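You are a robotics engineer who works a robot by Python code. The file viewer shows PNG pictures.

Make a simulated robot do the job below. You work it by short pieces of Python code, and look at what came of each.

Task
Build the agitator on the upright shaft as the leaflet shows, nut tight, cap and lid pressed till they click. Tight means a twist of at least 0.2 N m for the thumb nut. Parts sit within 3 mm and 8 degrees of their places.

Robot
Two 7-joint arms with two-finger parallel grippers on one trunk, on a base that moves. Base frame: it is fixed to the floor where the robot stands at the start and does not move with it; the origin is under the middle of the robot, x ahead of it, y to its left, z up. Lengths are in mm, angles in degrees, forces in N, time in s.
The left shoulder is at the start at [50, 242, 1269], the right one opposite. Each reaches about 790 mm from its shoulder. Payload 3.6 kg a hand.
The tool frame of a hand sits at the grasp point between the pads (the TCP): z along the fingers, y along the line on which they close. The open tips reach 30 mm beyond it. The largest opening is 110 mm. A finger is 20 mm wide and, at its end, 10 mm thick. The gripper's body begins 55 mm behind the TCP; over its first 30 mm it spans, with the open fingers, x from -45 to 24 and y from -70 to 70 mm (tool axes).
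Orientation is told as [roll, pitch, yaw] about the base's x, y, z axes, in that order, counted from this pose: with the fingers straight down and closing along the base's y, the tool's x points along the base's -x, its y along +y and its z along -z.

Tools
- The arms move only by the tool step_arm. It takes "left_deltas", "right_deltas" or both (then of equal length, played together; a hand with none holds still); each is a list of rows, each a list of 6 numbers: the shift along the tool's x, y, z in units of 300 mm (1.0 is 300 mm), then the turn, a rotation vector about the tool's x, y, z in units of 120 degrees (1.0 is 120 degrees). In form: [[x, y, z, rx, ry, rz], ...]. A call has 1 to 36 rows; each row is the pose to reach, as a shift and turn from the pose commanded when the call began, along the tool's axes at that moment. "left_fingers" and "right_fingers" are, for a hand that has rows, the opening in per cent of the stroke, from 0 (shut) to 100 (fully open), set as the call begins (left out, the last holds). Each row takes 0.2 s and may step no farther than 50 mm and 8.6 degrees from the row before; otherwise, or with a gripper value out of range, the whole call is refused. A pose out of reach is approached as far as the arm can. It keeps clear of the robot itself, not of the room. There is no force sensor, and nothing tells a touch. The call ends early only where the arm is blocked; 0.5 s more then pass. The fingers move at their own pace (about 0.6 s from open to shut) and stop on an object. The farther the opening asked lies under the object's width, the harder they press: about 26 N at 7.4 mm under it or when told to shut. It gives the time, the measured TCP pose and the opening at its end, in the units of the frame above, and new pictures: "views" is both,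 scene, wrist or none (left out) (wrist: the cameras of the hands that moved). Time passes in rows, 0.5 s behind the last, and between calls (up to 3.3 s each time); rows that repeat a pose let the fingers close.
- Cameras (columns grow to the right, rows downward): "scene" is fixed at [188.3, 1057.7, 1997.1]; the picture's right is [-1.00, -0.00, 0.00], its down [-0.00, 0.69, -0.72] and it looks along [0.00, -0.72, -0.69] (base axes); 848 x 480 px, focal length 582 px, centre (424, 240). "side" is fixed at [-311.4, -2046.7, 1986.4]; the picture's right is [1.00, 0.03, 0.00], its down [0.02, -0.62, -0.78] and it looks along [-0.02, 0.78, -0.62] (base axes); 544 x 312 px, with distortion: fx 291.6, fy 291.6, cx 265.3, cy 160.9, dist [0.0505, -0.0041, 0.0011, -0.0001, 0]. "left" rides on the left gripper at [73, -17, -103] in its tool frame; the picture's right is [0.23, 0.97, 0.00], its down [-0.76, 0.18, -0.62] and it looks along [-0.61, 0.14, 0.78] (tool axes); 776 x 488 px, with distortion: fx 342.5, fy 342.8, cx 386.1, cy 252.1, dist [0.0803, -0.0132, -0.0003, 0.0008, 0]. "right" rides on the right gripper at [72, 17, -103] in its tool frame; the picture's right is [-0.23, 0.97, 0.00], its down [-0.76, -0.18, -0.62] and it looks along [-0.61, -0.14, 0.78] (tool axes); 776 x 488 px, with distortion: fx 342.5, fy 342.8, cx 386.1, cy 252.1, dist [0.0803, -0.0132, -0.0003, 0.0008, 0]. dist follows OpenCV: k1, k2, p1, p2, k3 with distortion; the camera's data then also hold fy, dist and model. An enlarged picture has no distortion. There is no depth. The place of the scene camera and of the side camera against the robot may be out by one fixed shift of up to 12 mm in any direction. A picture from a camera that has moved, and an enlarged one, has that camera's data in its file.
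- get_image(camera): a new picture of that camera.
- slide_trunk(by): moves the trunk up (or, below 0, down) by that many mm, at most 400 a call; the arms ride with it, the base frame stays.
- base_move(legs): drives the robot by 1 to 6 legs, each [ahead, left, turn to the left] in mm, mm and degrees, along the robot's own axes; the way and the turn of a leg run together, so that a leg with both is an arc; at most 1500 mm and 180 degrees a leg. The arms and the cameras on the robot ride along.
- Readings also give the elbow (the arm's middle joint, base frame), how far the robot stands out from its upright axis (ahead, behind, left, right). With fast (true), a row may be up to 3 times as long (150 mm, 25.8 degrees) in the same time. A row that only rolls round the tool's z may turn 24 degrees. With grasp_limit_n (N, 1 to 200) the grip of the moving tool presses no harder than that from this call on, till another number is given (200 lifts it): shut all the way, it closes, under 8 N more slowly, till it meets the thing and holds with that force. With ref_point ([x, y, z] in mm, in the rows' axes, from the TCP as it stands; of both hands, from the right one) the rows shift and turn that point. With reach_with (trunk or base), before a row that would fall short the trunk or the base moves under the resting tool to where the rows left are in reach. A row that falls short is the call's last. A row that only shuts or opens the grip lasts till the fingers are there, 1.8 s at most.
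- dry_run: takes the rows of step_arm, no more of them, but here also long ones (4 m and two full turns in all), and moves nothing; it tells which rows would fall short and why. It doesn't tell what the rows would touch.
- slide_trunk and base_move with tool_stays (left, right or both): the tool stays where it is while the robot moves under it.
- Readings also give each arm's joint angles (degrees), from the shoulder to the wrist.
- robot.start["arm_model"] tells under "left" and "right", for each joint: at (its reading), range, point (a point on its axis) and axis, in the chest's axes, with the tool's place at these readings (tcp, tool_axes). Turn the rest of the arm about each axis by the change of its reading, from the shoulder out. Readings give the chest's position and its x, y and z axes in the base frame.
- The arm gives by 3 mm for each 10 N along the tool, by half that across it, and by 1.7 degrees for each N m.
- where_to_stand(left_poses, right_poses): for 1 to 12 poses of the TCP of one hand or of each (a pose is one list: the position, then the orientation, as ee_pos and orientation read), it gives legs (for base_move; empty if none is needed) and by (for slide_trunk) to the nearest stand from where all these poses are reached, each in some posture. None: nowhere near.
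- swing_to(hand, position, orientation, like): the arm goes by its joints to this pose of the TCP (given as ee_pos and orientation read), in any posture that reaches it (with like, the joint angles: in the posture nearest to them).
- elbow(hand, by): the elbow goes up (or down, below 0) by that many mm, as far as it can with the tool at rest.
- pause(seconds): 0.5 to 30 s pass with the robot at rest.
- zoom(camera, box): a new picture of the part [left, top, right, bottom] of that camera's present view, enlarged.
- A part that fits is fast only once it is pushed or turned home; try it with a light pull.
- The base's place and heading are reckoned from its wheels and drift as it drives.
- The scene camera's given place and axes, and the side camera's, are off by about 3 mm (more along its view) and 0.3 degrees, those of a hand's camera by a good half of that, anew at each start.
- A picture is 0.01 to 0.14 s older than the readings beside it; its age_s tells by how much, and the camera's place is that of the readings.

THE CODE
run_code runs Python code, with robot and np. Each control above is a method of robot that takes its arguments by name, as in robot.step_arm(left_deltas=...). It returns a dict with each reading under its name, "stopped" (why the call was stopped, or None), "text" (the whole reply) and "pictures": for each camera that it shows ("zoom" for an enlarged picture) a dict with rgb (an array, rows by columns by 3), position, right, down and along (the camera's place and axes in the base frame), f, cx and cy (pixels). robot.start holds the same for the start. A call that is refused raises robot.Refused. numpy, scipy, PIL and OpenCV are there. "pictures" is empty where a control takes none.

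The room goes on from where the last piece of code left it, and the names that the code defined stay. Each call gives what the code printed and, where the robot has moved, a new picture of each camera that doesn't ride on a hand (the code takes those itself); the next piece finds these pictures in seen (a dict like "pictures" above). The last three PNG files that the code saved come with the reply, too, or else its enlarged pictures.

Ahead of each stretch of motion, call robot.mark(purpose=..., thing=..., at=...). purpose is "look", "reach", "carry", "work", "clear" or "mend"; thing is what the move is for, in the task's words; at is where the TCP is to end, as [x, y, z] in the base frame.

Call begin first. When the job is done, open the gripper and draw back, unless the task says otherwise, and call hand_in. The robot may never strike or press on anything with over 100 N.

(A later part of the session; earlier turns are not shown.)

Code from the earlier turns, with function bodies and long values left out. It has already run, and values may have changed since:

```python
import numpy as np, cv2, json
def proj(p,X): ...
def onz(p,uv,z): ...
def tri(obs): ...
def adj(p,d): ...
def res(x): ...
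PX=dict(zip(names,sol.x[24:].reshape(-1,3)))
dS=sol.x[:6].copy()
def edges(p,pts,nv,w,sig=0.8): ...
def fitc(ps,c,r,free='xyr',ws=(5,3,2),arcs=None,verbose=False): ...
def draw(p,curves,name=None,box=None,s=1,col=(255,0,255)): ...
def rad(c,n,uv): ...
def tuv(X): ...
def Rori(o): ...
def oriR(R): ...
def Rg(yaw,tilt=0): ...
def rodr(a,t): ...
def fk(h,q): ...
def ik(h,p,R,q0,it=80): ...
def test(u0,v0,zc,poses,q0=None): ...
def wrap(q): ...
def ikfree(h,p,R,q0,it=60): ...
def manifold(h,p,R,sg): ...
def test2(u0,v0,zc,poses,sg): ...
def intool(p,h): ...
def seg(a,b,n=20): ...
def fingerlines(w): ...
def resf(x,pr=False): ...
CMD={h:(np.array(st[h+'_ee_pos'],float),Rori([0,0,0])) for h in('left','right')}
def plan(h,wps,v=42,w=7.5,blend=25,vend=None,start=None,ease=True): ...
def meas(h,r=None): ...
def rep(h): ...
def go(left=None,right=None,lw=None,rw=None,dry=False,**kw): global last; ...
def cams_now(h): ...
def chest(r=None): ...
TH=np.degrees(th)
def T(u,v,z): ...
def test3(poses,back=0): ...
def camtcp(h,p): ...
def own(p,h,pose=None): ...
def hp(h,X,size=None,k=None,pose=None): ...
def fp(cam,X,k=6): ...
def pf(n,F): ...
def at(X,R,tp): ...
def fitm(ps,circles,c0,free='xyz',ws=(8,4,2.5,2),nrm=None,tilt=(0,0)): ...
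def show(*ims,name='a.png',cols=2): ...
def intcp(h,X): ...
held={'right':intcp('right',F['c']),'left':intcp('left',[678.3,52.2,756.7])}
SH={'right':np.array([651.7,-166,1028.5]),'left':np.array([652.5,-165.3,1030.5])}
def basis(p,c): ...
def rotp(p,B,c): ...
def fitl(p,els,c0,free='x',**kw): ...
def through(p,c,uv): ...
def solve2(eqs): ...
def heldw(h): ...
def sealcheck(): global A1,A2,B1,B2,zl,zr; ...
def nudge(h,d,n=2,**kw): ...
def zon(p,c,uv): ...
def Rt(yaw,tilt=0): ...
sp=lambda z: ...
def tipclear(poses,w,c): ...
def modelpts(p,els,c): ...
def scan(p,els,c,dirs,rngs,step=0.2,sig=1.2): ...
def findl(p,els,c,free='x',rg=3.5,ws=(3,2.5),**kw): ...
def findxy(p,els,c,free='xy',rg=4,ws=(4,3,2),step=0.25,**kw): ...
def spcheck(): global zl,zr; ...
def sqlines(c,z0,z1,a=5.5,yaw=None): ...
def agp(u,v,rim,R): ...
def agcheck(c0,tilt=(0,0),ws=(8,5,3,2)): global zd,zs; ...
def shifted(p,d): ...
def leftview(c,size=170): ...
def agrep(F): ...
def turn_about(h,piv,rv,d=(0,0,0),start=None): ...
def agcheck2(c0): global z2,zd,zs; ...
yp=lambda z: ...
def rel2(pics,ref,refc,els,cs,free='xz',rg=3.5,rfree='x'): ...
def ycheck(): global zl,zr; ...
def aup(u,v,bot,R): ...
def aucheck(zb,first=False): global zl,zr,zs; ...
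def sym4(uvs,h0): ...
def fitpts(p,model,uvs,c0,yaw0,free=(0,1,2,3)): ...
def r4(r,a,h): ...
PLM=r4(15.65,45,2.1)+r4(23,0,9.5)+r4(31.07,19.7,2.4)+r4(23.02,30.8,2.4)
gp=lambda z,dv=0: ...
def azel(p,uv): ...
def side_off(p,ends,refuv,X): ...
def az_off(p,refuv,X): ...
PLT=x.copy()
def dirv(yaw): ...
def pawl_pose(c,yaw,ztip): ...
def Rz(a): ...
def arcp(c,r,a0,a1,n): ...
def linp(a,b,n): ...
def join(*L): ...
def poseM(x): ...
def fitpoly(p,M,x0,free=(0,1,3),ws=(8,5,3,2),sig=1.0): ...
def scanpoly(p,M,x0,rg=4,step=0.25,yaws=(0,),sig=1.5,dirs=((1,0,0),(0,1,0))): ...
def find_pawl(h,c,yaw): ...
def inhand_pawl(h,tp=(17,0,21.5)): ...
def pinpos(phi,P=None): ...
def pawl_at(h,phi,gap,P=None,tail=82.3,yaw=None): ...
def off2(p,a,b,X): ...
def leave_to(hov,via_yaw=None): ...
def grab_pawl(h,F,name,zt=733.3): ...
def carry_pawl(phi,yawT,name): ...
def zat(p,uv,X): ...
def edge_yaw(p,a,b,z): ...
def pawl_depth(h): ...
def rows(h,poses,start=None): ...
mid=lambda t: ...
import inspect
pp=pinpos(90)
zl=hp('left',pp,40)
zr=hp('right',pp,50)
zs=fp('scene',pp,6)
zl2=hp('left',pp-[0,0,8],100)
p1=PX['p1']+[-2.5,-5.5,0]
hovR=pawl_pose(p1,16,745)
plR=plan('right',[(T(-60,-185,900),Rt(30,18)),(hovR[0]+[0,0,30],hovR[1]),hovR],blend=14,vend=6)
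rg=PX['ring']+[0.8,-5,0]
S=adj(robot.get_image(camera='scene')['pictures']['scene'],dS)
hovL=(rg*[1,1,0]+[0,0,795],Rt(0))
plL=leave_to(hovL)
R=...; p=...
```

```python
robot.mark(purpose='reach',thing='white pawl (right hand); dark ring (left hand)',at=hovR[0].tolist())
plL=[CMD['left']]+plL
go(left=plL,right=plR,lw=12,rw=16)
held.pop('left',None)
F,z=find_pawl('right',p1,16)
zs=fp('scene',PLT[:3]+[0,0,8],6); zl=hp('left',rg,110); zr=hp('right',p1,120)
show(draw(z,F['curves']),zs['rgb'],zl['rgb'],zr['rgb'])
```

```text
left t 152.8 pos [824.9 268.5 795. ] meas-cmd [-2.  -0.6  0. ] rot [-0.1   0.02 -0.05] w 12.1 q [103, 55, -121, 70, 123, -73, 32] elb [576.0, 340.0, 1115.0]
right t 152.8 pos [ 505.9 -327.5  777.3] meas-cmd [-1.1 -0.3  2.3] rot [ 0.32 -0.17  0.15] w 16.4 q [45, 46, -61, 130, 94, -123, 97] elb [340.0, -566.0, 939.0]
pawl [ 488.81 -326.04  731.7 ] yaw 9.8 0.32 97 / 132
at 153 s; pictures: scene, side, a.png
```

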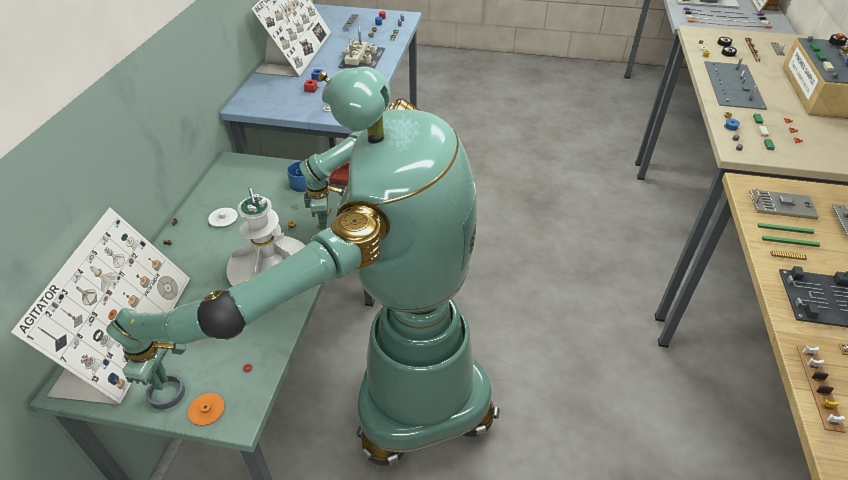

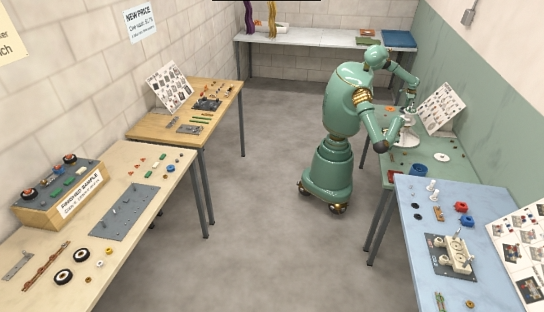

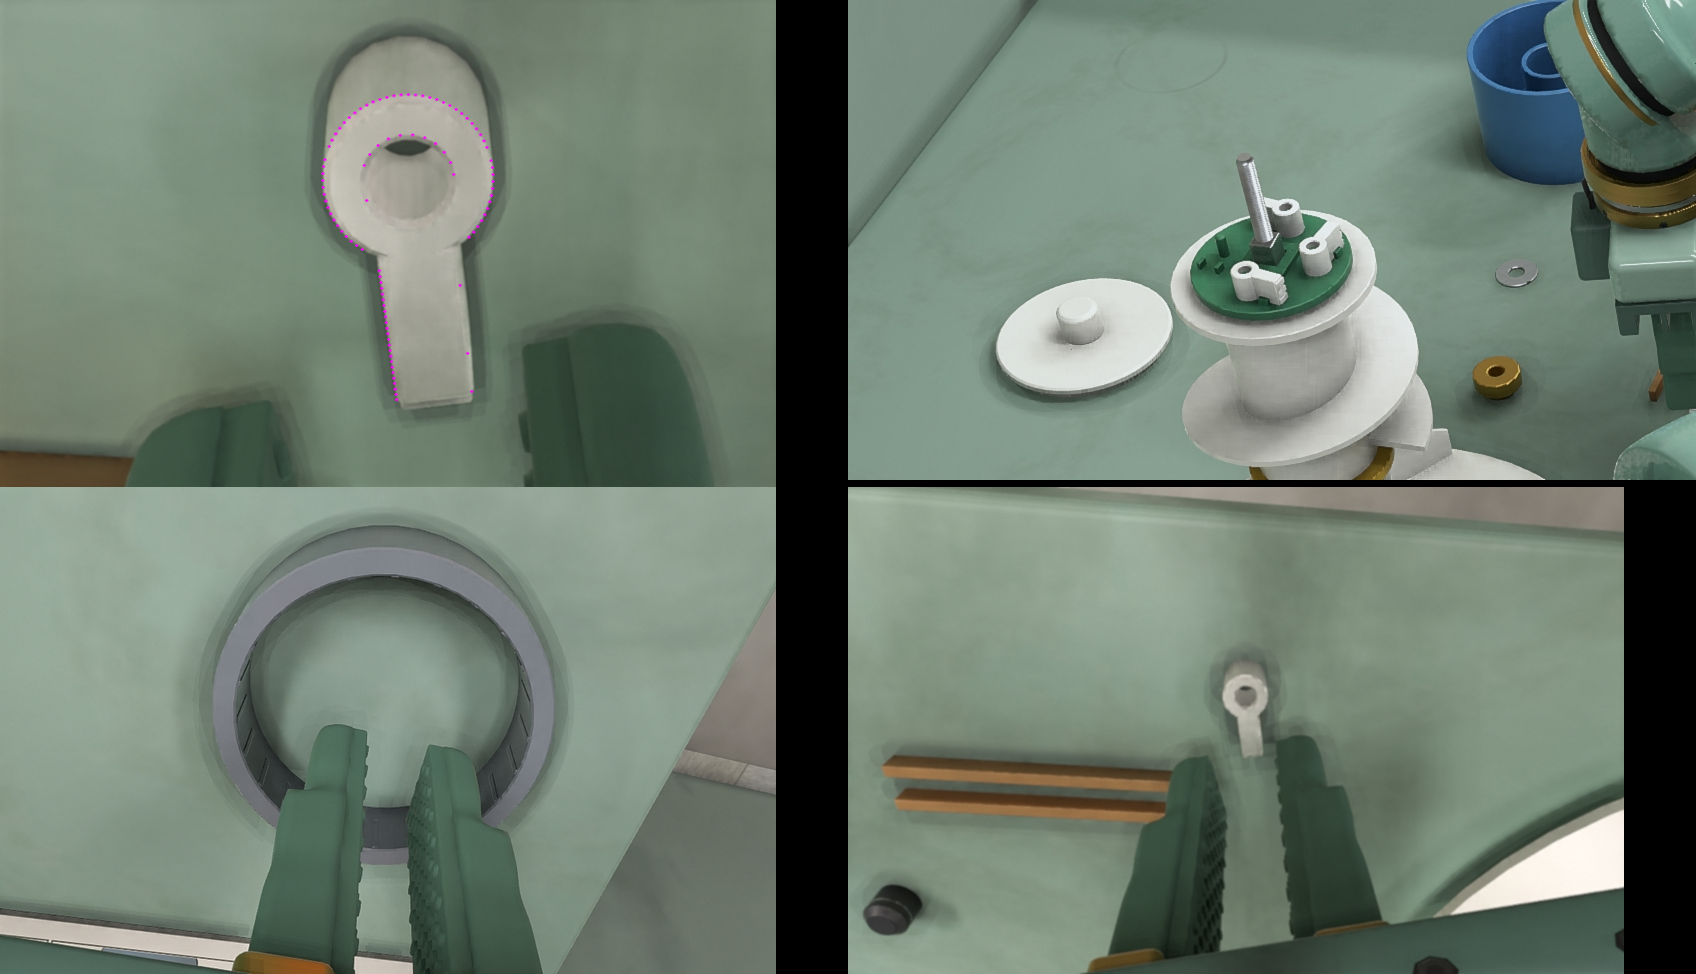

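```python
for uv in [(885-848,762-487),(1170-848,778-487),(897-848,797-487),(1163-848,808-487)]:
    print(tuv(onz(zr,uv,723)).round(1))
print('pawl',tuv(F['x'][:3]))
Gd=fitm(z,[dict(r=6.15,arcs=[(-130,130)]),dict(r=6.15,dz=-13,arcs=[(-70,70)]),dict(r=6.15,side=(-11,-2))],F['x'][:3],'xyz',ws=(4,3,2)); pf('free',Gd)
st_=T(-105,-225,722)
zs=fp('scene',st_,6); zd=fp('side',st_,6)
show(zs['rgb'],zd['rgb'],draw(z,Gd['curves']),hp('right',T(-110,-205,722),60)['rgb'])
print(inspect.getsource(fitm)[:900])
```

```text
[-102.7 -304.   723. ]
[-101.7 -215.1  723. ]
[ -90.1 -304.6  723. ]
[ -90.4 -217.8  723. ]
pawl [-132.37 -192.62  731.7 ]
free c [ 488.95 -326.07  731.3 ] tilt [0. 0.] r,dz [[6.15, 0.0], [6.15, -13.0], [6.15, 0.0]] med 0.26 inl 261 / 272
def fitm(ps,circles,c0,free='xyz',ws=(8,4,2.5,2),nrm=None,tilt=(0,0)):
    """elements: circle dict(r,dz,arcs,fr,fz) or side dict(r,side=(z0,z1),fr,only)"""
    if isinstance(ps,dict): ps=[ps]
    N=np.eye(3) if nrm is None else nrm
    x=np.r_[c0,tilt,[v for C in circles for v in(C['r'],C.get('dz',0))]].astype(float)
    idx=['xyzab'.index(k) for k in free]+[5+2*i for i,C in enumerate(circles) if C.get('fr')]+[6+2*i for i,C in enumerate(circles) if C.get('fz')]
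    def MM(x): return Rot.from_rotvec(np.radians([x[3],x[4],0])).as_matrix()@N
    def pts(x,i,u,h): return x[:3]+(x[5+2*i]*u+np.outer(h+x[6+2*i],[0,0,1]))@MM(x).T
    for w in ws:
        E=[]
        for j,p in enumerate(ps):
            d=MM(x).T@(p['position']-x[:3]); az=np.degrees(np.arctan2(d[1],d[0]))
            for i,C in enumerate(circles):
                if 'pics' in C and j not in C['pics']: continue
at 153 s; pictures: a.png
```

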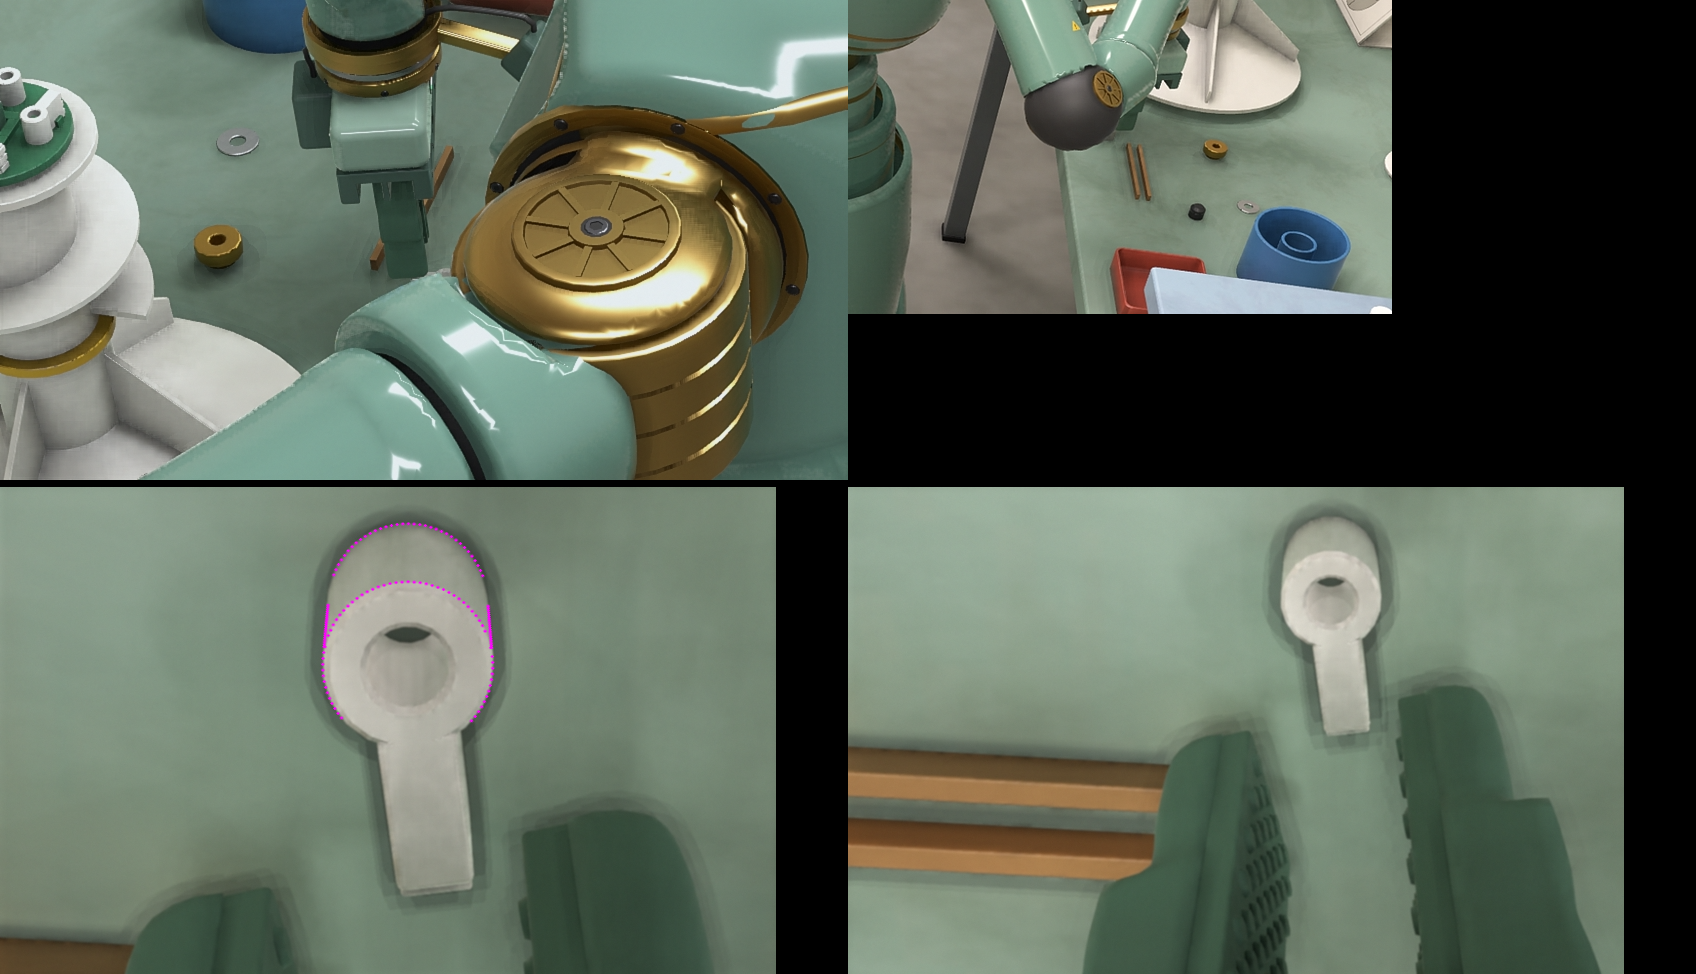

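```python
print(tuv(onz(zs,(374,262),724)),tuv(onz(zs,(374,268),719)),tuv(onz(zs,(450,147),724)))
for uv in [(1129-848,145),(1140-848,145),(1137-848,195),(1148-848,196)]: print(tuv(onz(zd,uv,724)))
zr3=hp('right',T(-97,-300,722),30)
show(cv2.resize(zs['rgb'][220:300,340:460],None,fx=6,fy=6,interpolation=cv2.INTER_CUBIC),zr3['rgb'])
```

```text
[ -84.7  -200.51  724.  ] [ -83.9  -201.04  719.  ] [ -96.19 -300.84  724.  ]
[ -95.59 -201.19  724.  ]
[ -82.87 -198.48  724.  ]
[ -97.36 -299.34  724.  ]
[ -85.32 -298.65  724.  ]
at 153 s; pictures: a.png
```

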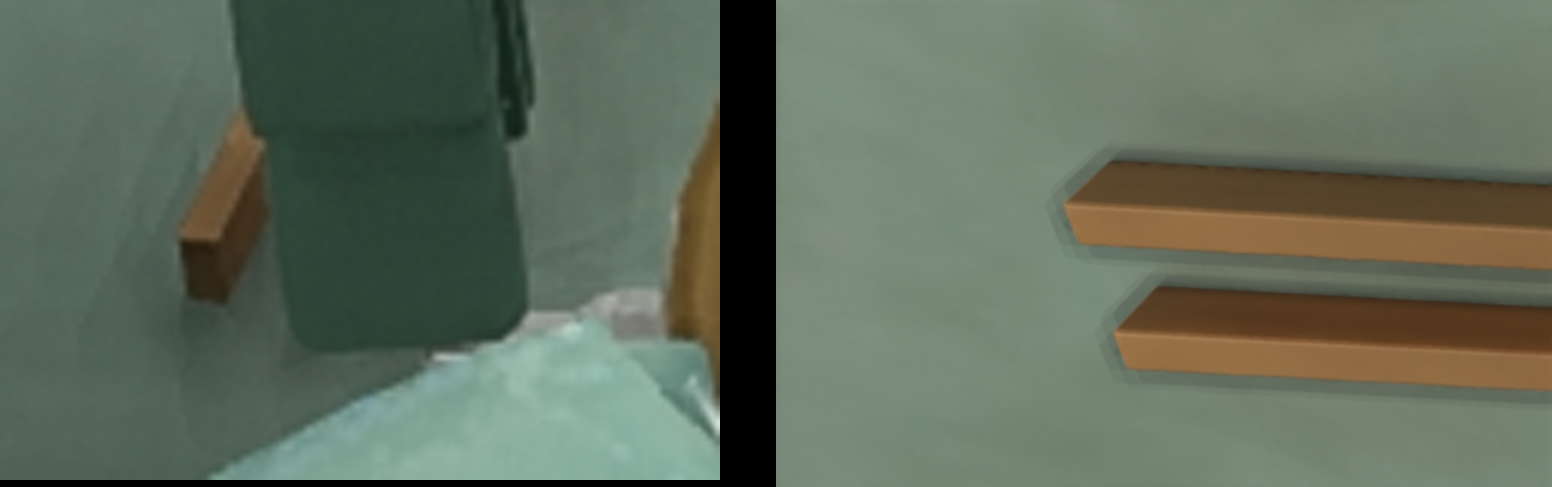

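```python
print([tuv(onz(zr3,uv,z_)).round(1) for uv,z_ in [((1113-776,160),718.3),((1066-776,205),725.3),((1078-776,243),725.3)]])
RG=findxy(zl,[dict(r=43,arcs=[(-130,130)],fr=1),dict(r=37.25,arcs=[(-120,120)],fr=1),dict(r=43,dz=-21,arcs=[(-50,50)],fz=1)],rg,'xy',rg=5,ws=(5,3,2)); pf('ring',RG)
RG2=fitm(zl,[dict(r=43,arcs=[(-130,130)]),dict(r=37.25,arcs=[(-120,120)],fr=1),dict(r=43,dz=-21,arcs=[(-50,50)],fz=1)],RG['c'],'xyz',ws=(5,3,2)); pf('ring',RG2)
show(draw(zl,RG2['curves']),hp('left',rg+T(0,38,0)-T(0,0,10),30)['rgb'],hp('left',rg+T(-38,0,0)-T(0,0,2),30)['rgb'],hp('left',rg+T(38,0,0)-T(0,0,10),30)['rgb'])
```

```text
[array([-102.8, -303.5,  718.3]), array([-102.3, -303.9,  725.3]), array([ -98.8, -304.2,  725.3])]
ring c [828.16 267.82 740.53] tilt [0. 0.] r,dz [[43.16, 0.0], [37.71, 0.0], [43.0, -23.47]] med 0.36 inl 250 / 276
ring c [827.84 267.82 741.2 ] tilt [0. 0.] r,dz [[43.0, 0.0], [37.56, 0.0], [43.0, -22.33]] med 0.3 inl 252 / 277
at 153 s; pictures: a.png
```

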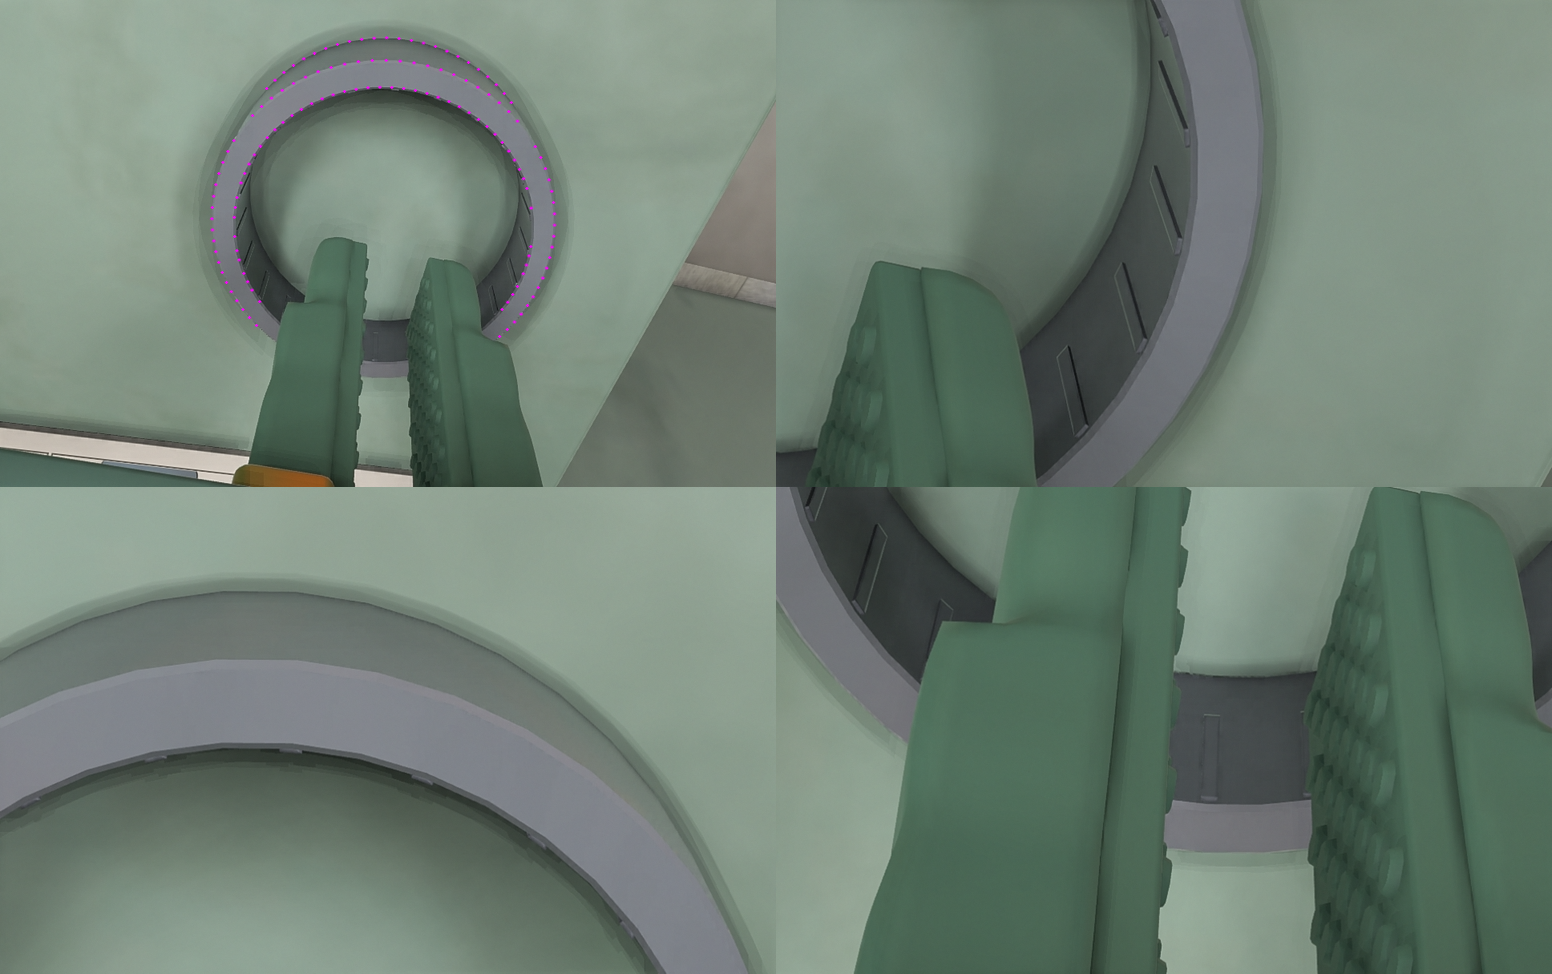

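```python
c=Gd['c'].copy(); yw=10.5
g=at([*(c+dirv(yw)*16.8+dirv(yw+90)*0.6)[:2],c[2]-8.3],Rt(yw),[0,0,30])
RING=RG2['c'].copy(); gL=(np.r_[RING[:2],755.5],Rt(0))
robot.mark(purpose='reach',thing='white pawl (right hand); dark ring (left hand)',at=g[0].tolist())
pR=plan('right',[(g[0]+[0,0,13],g[1]),g],v=9,vend=2.5,blend=3,w=4)
pL=plan('left',[gL],v=10,vend=4)
print(len(pR),len(pL),[round(p[2]-30) for p,R in pL],[round(p[2]-30) for p,R in pR])
go(left=pL,right=pR,dry=True)
```

```text
6 6 [761, 754, 745, 735, 729, 726] [743, 739, 733, 728, 725, 723]
6 rows every row is in reach
at 153 s; pictures: scene, side
```

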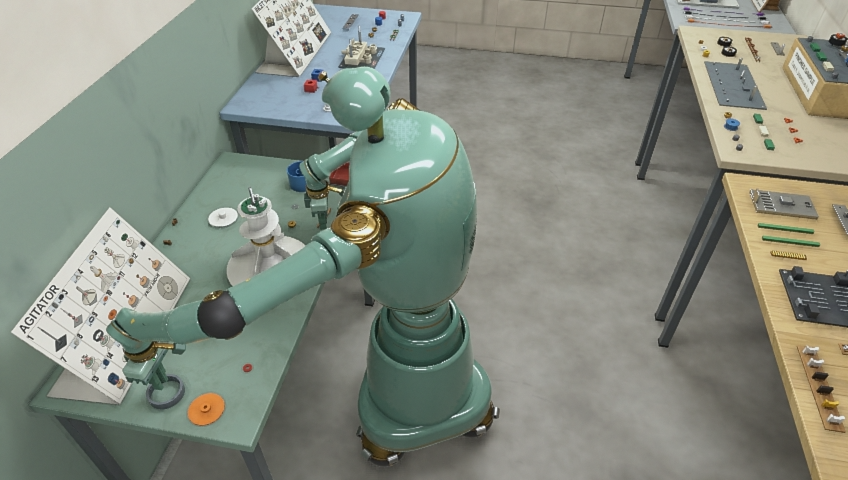

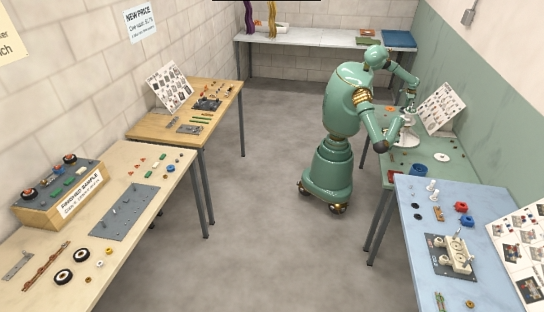

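```python
a=CMD['left'][0]
pL=[(np.r_[a[:2]+(gL[0][:2]-a[:2])*min(1,(i+1)/3),zz+30],gL[1]) for i,zz in enumerate([763,760,756,750,742,734,728,725.5])]
g=(g[0]+[0,0,0.5],g[1]); pR=plan('right',[(g[0]+[0,0,13],g[1]),g],v=7,vend=2,blend=3,w=3)
go(left=pL,right=pR,lw=104,rw=11.5)
z=hp('right',c-[0,0,3],24)
Gd=findxy(z,[dict(r=6.15,arcs=[(-115,115)]),dict(r=6.15,dz=-13,arcs=[(-70,70)]),dict(r=6.15,side=(-11,-2))],c,'xyz',rg=2.5,step=0.1,ws=(5,3,2)); pf('pawl',Gd); print(intcp('right',Gd['c']))
zl=hp('left',RING,120)
RG2=findxy(zl,[dict(r=43,arcs=[(-70,70),(120,240)]),dict(r=37.55,arcs=[(-70,70),(120,240)]),dict(r=43,dz=-22,arcs=[(-50,50)])],RING,'xyz',ws=(5,3,2)); pf('ring',RG2); print(intcp('left',RG2['c']))
show(draw(z,Gd['curves']),hp('right',c+dirv(10)*15,70)['rgb'],draw(zl,RG2['curves']))
```

```text
left t 154.7 pos [827.6 266.9 756.3] meas-cmd [-0.2 -0.9  0.8] rot [-0.04  0.31 -0.05] w 103.6 q [96, 52, -120, 64, 122, -69, 28] elb [586.0, 324.0, 1092.0]
right t 154.7 pos [ 503.6 -327.   755.1] meas-cmd [-2.1 -1.5  1.6] rot [0.4  0.   0.35] w 11.4 q [41, 45, -60, 127, 89, -121, 98] elb [330.0, -559.0, 925.0]
pawl c [ 489.47 -325.82  731.04] tilt [0. 0.] r,dz [[6.15, 0.0], [6.15, -13.0], [6.15, 0.0]] med 0.49 inl 235 / 259
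[16.28 -0.34 22.46]
ring c [827.76 267.11 740.82] tilt [0. 0.] r,dz [[43.0, 0.0], [37.55, 0.0], [43.0, -22.0]] med 0.27 inl 291 / 299
[-0.04 -0.72 14.68]
at 155 s; pictures: scene, side, a.png
```

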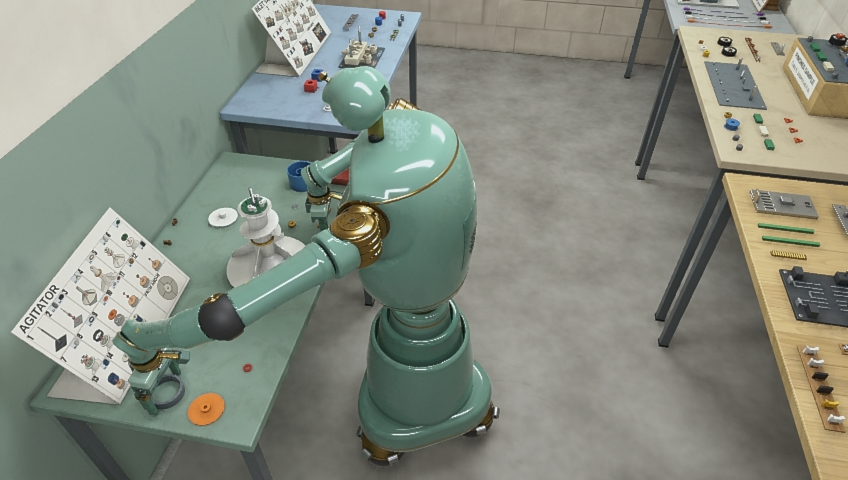

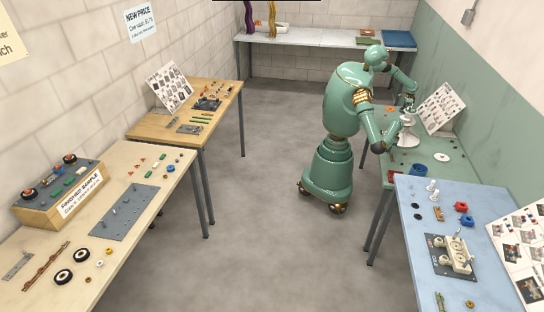

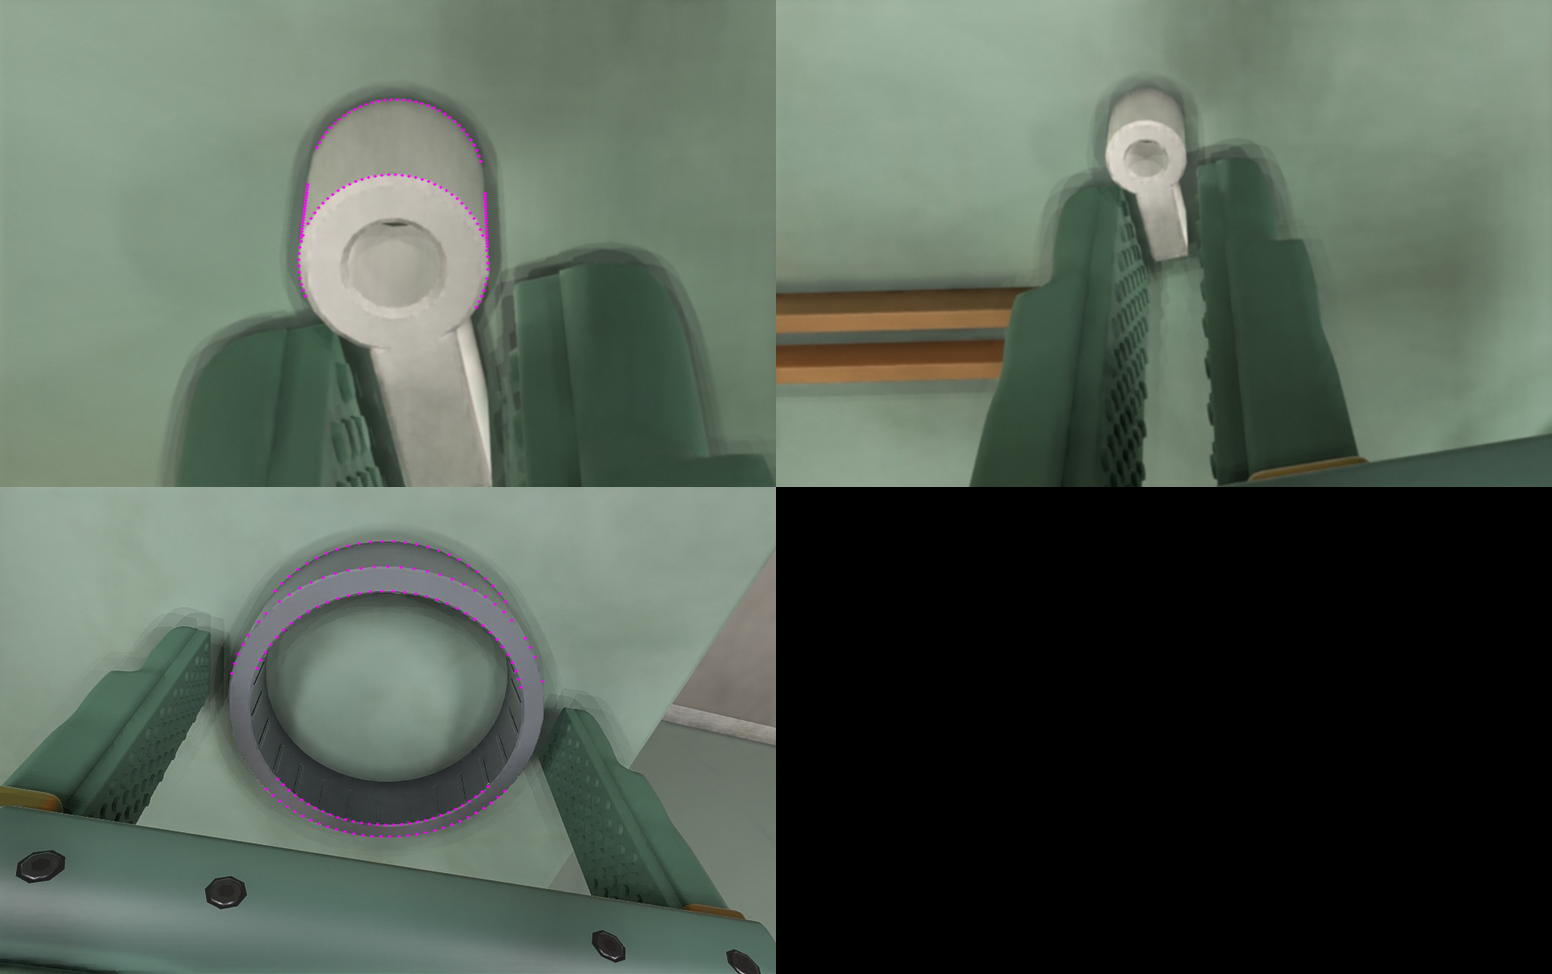

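```python
go(left=[CMD['left']],right=[CMD['right']],lw=0,rw=0,grasp_limit_n=15)
G,z=inhand_pawl('right',(16.3,0,22.4)); held['right']=intcp('right',G['c']); z_=pawl_depth('right')
zl=hp('left',RING,120)
RINGM=[dict(r=43,arcs=[(-70,70),(120,240)]),dict(r=37.55,arcs=[(-70,70),(120,240)]),dict(r=43,dz=-22,arcs=[(-50,50)])]
RG2=findxy(zl,RINGM,RING,'xyz',ws=(5,3,2)); pf('ring',RG2); held['left']=intcp('left',RG2['c']); print(held)
show(draw(z,G['curves']),hp('right',c+dirv(10)*15,70)['rgb'],draw(zl,RG2['curves']))
```

```text
left t 156.1 pos [827.5 266.8 756.3] meas-cmd [-0.3 -1.   0.8] rot [-0.1   0.02 -0.05] w 84.9 q [96, 52, -120, 64, 122, -68, 28] elb [586.0, 324.0, 1092.0]
right t 156.1 pos [ 504.2 -327.3  755.1] meas-cmd [-1.5 -1.8  1.6] rot [0.4  0.1  0.35] w 5.1 q [41, 45, -60, 127, 89, -121, 98] elb [324.0, -560.0, 923.0]
held c [ 490.01 -325.44  731.1 ] tilt [0. 0.] r,dz [[6.15, 0.0], [3.0, -0.35], [6.15, -13.06], [6.15, 0.0]] med 0.48 inl 285 / 336
in tool [15.74  0.04 22.4 ]
held c [ 490.01 -325.44  731.1 ] tilt [0. 0.] r,dz [[6.15, 0.0], [3.0, -0.35], [6.15, -13.1], [6.15, 0.0]] med 0.47 inl 284 / 333
in tool [15.74  0.04 22.4 ]
free depth [15.9   0.08 22.06] 0.49
ring c [827.8  267.75 741.36] tilt [0. 0.] r,dz [[43.0, 0.0], [37.55, 0.0], [43.0, -22.0]] med 0.29 inl 284 / 294
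{'right': array([15.74,  0.04, 22.4 ]), 'left': array([ 0.03, -0.08, 14.14])}
at 156 s; pictures: scene, side, a.png
```

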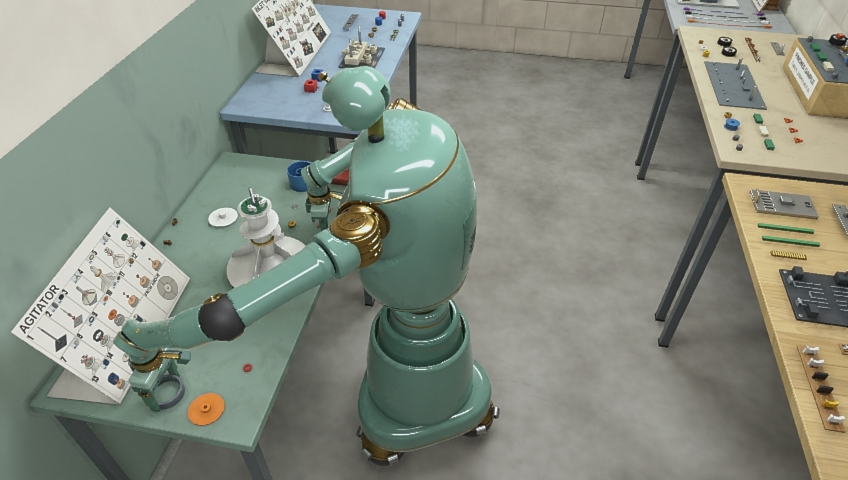

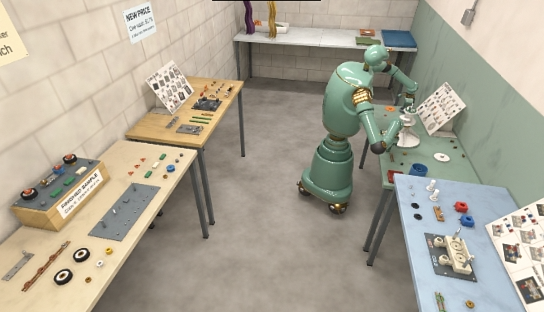

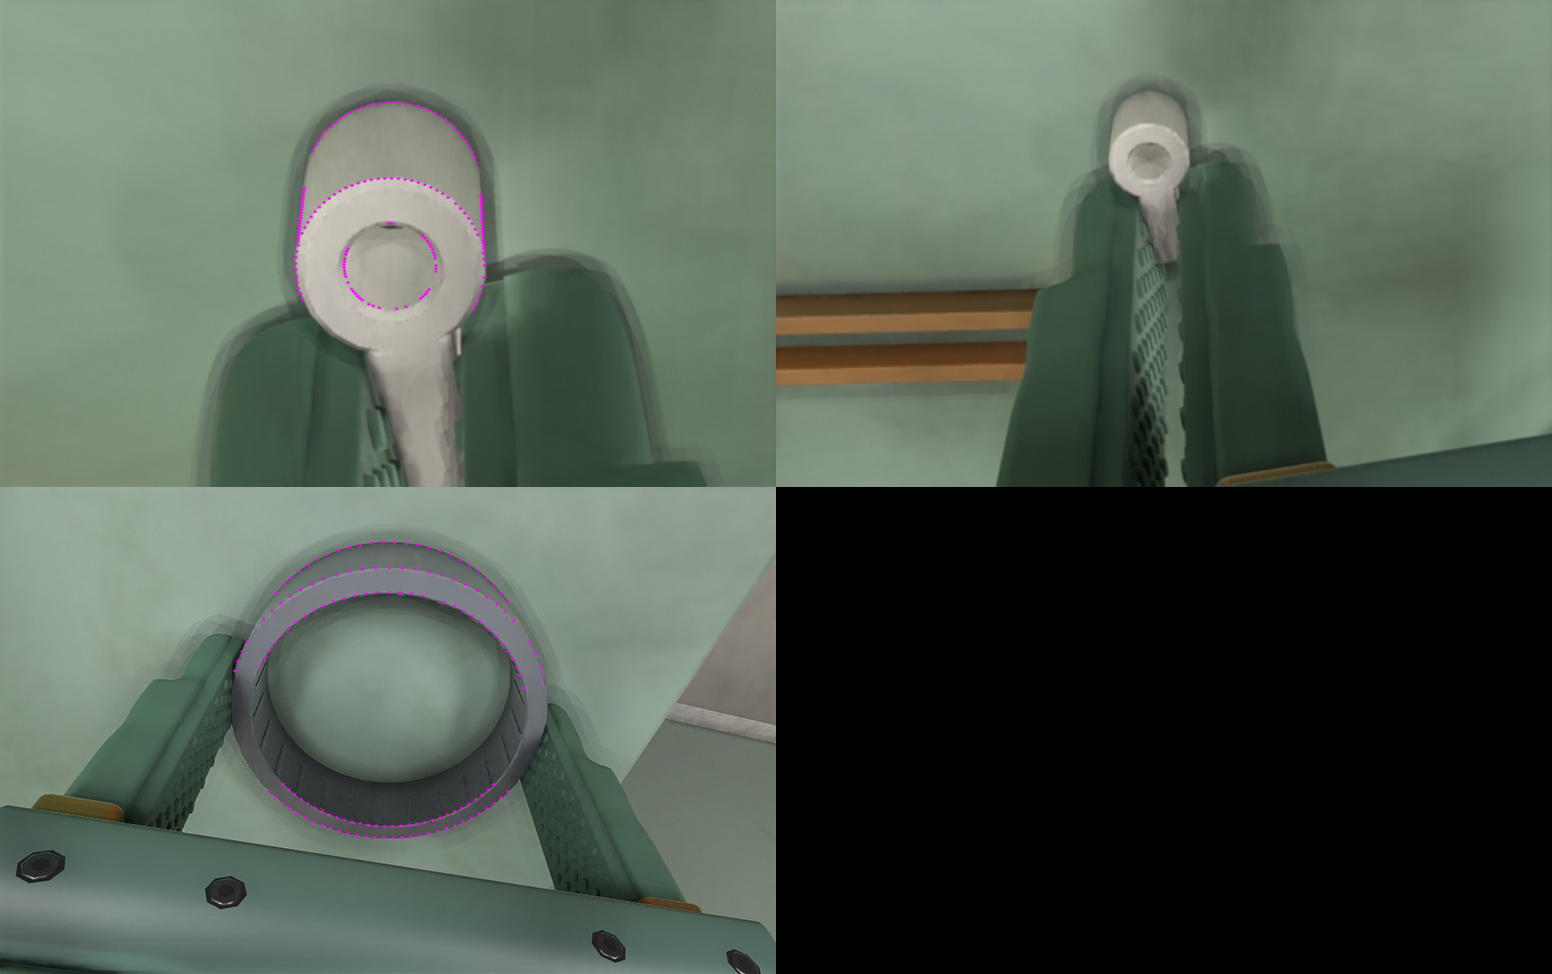

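```python
a,Ra=CMD['right']; tg=pawl_at('right',0,7); y0=10.5; y1=PLT[3]+82.3-TH; mid=lambda t: Rt(y0+(y1-y0)*t); av=tuv(a); tv=tuv(tg[0]); print(tv,y1)
pl=plan('right',[(a+[0,0,50],mid(0.03)),(T(-60,-170,920),mid(0.45)),(T(38,-80,1045),mid(0.9)),(T(36,tv[1]-8,1045),tg[1]),(tg[0]+[0,0,14],tg[1]),tg],blend=10,vend=4,w=8)
print(list(zip(tipclear(pl,6,SH['right']),[round(p[2]-35.4) for p,R in pl])))
print(robot.dry_run(right_deltas=rows('right',pl+plan('right',[pawl_at('right',0,-9)],start=tg)))['text'],len(pl))
for p,R in pl: print(tuv(p).round(),tuv(p+R@held['right']).round())
```

```text
[  25.53   10.   1021.2 ] 80.3
[(200, 734), (200, 765), (189, 796), (179, 825), (169, 855), (159, 884), (136, 911), (113, 938), (92, 964), (75, 991), (55, 1010), (27, 1010), (21, 1009), (14, 1003), (12, 995), (12, 989), (12, 986)]
every row is in reach 17
[-116. -189.  769.] [-131. -192.  747.]
[-116. -189.  800.] [-131. -192.  778.]
[-102. -184.  831.] [-117. -190.  809.]
[ -88. -180.  861.] [-102. -187.  838.]
[ -74. -175.  890.] [ -87. -184.  868.]
[ -60. -169.  919.] [ -72. -180.  897.]
[ -39. -151.  946.] [ -50. -163.  924.]
[ -18. -132.  973.] [ -28. -145.  951.]
[   2. -113.  999.] [  -5. -127.  977.]
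[  23.  -94. 1026.] [  17. -108. 1004.]
[  38.  -67. 1045.] [  33.  -82. 1023.]
[  37.  -29. 1045.] [  33.  -44. 1023.]
[  36.   -4. 1045.] [  33.  -20. 1022.]
[  30.    7. 1039.] [  27.   -9. 1016.]
[  26.   10. 1031.] [  23.   -6. 1008.]
[  26.   10. 1025.] [  23.   -6. 1002.]
[  26.   10. 1021.] [ 23.  -6. 999.]
at 156 s; pictures: scene, side
```

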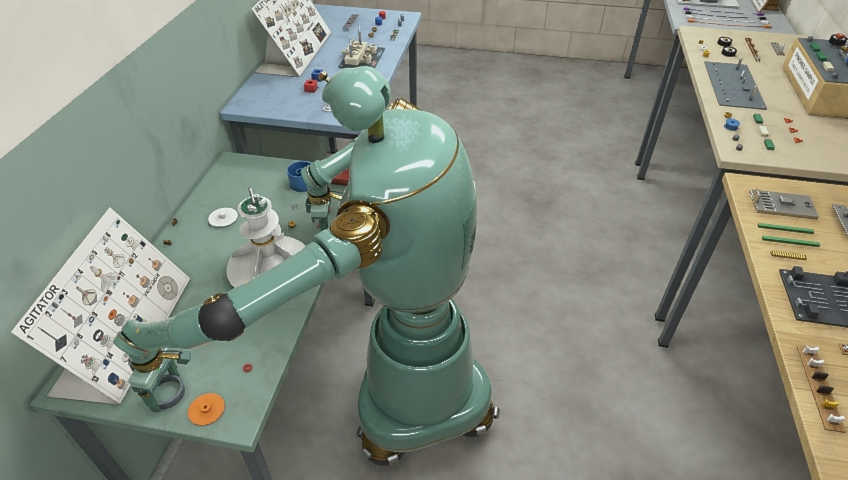

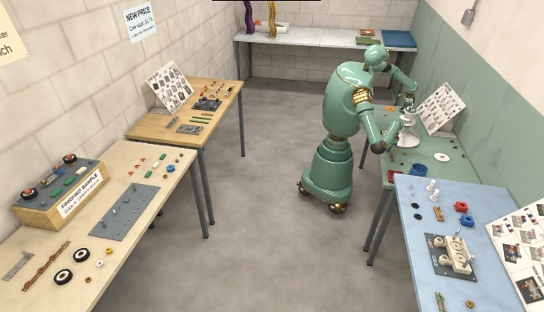

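```python
robot.mark(purpose='carry',thing='white pawl',at=tg[0].tolist()); go(right=pl)
pp=pinpos(0)
G,z=inhand_pawl('right',held['right'])
zp=hp('right',PLT[:3]+[0,0,5],72); zq=hp('right',pp,36); zs=fp('scene',pp,6)
show(zp['rgb'],zq['rgb'],zs['rgb'],draw(z,G['curves']))
```

```text
right t 159.8 pos [ 679.1 -156.2 1022. ] meas-cmd [-2.  -0.5  0.8] rot [ 0.06 -0.13 -0.05] w 5.1 q [101, 6, -73, 86, 139, -136, 50] elb [548.0, -400.0, 1130.0]
held c [ 675.72 -170.38  998.8 ] tilt [0. 0.] r,dz [[6.15, 0.0], [3.0, -0.35], [6.15, -13.53], [6.15, 0.0]] med 0.49 inl 309 / 363
in tool [15.61  0.01 22.4 ]
at 160 s; pictures: scene, side, a.png
```

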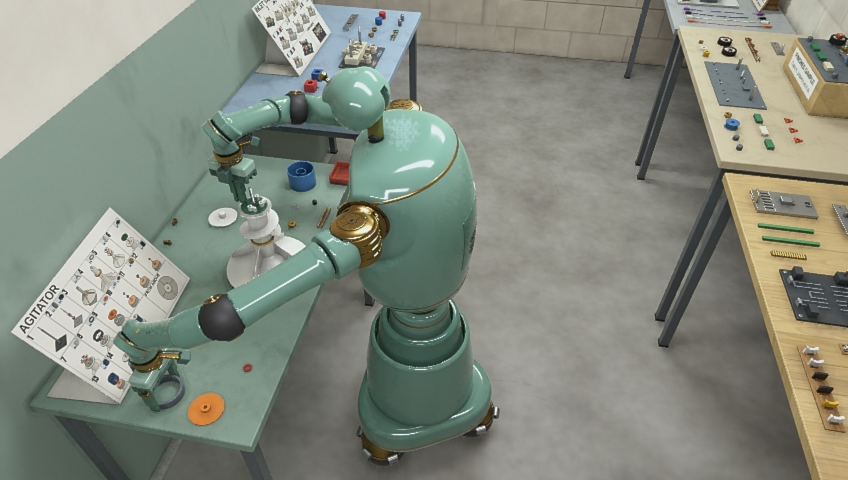

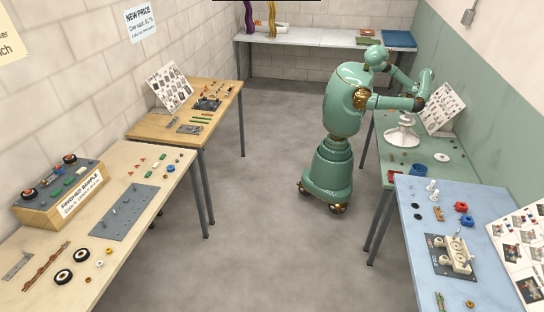

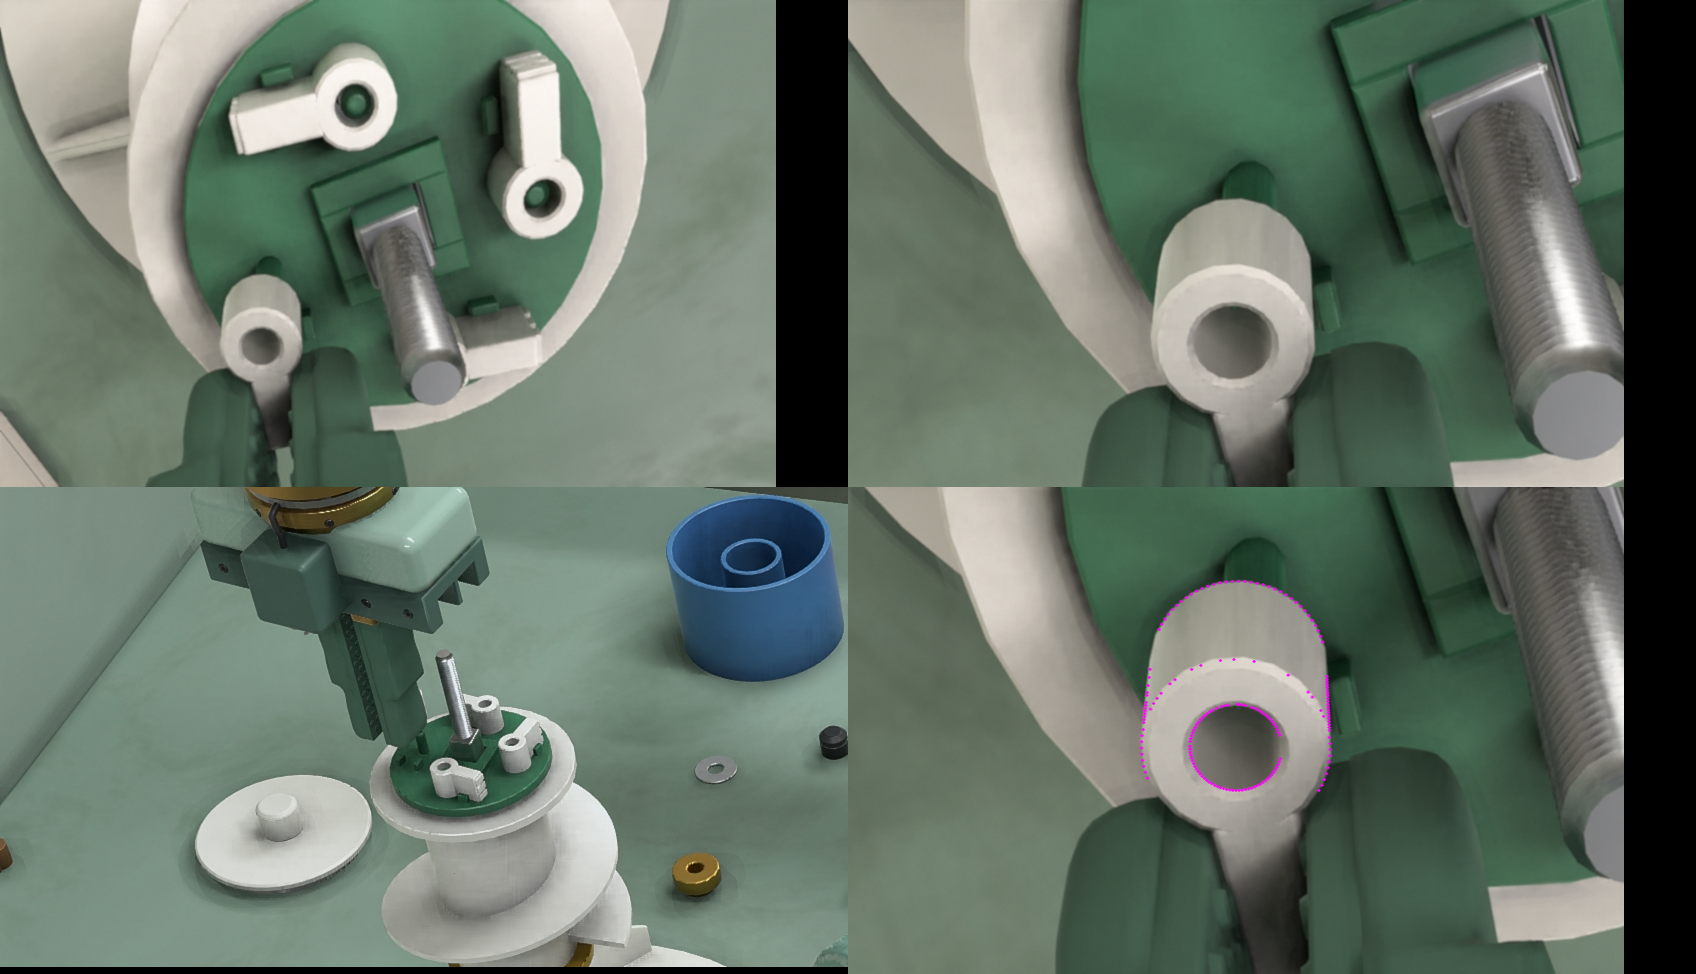

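```python
uvs=[(312,188),(437.5,139),(468,266),(351.5,304),(355.5,103),(537,194.5),(276,76),(489.5,116),(483,306)]
x,e=fitpts(zp,PLM,np.array(uvs,float),PLT[:3]+[0.5,0.5,-0.7],PLT[3]); print(x,x[3]-TH,e)
PM=np.array(PLM,float)@Rz(x[3]).T+x[:3]
zw=hp('right',PLT[:3],100)
Fp=findxy(zw,[dict(r=36.0,arcs=[(-100,100)],fr=1)],x[:3],'xy',rg=2); pf('plate',Fp)
pn=pinpos(0,x)
Fb=findxy(zq,[dict(r=2.25,arcs=[(-80,80)],dz=-9.5,fr=1),dict(r=2.25,side=(-9.5,-5),fr=1)],pn,'xy',rg=1.5,step=0.1,ws=(4,3,2)); pf('pin',Fb)
print('pin',pn,'boss',G['c'],'diff tool',CMD['right'][1].T@(pn-G['c']),CMD['right'][1].T@(Fb['c']-G['c']))
im=zp['rgb'].copy()
for q in proj(zp,PM): cv2.circle(im,tuple(int(round(v)) for v in q),2,(255,0,255),-1)
show(im,draw(zw,Fp['curves']),draw(zq,Fb['curves']))
```

```text
[ 652.97 -163.92  963.47  -12.75] -2.2033454855922905 3.9175946260818364
plate c [ 652.87 -164.48  963.47] tilt [0. 0.] r,dz [[36.32, 0.0]] med 0.27 inl 75 / 80
pin c [ 675.73 -168.93  972.97] tilt [0. 0.] r,dz [[2.78, -9.5], [2.25, 0.0]] med 0.17 inl 105 / 114
pin [ 675.41 -169.    972.97] boss [ 675.72 -170.38  998.8 ] diff tool [-1.18  0.77 25.83] [-1.36  0.49 25.83]
at 160 s; pictures: a.png
```

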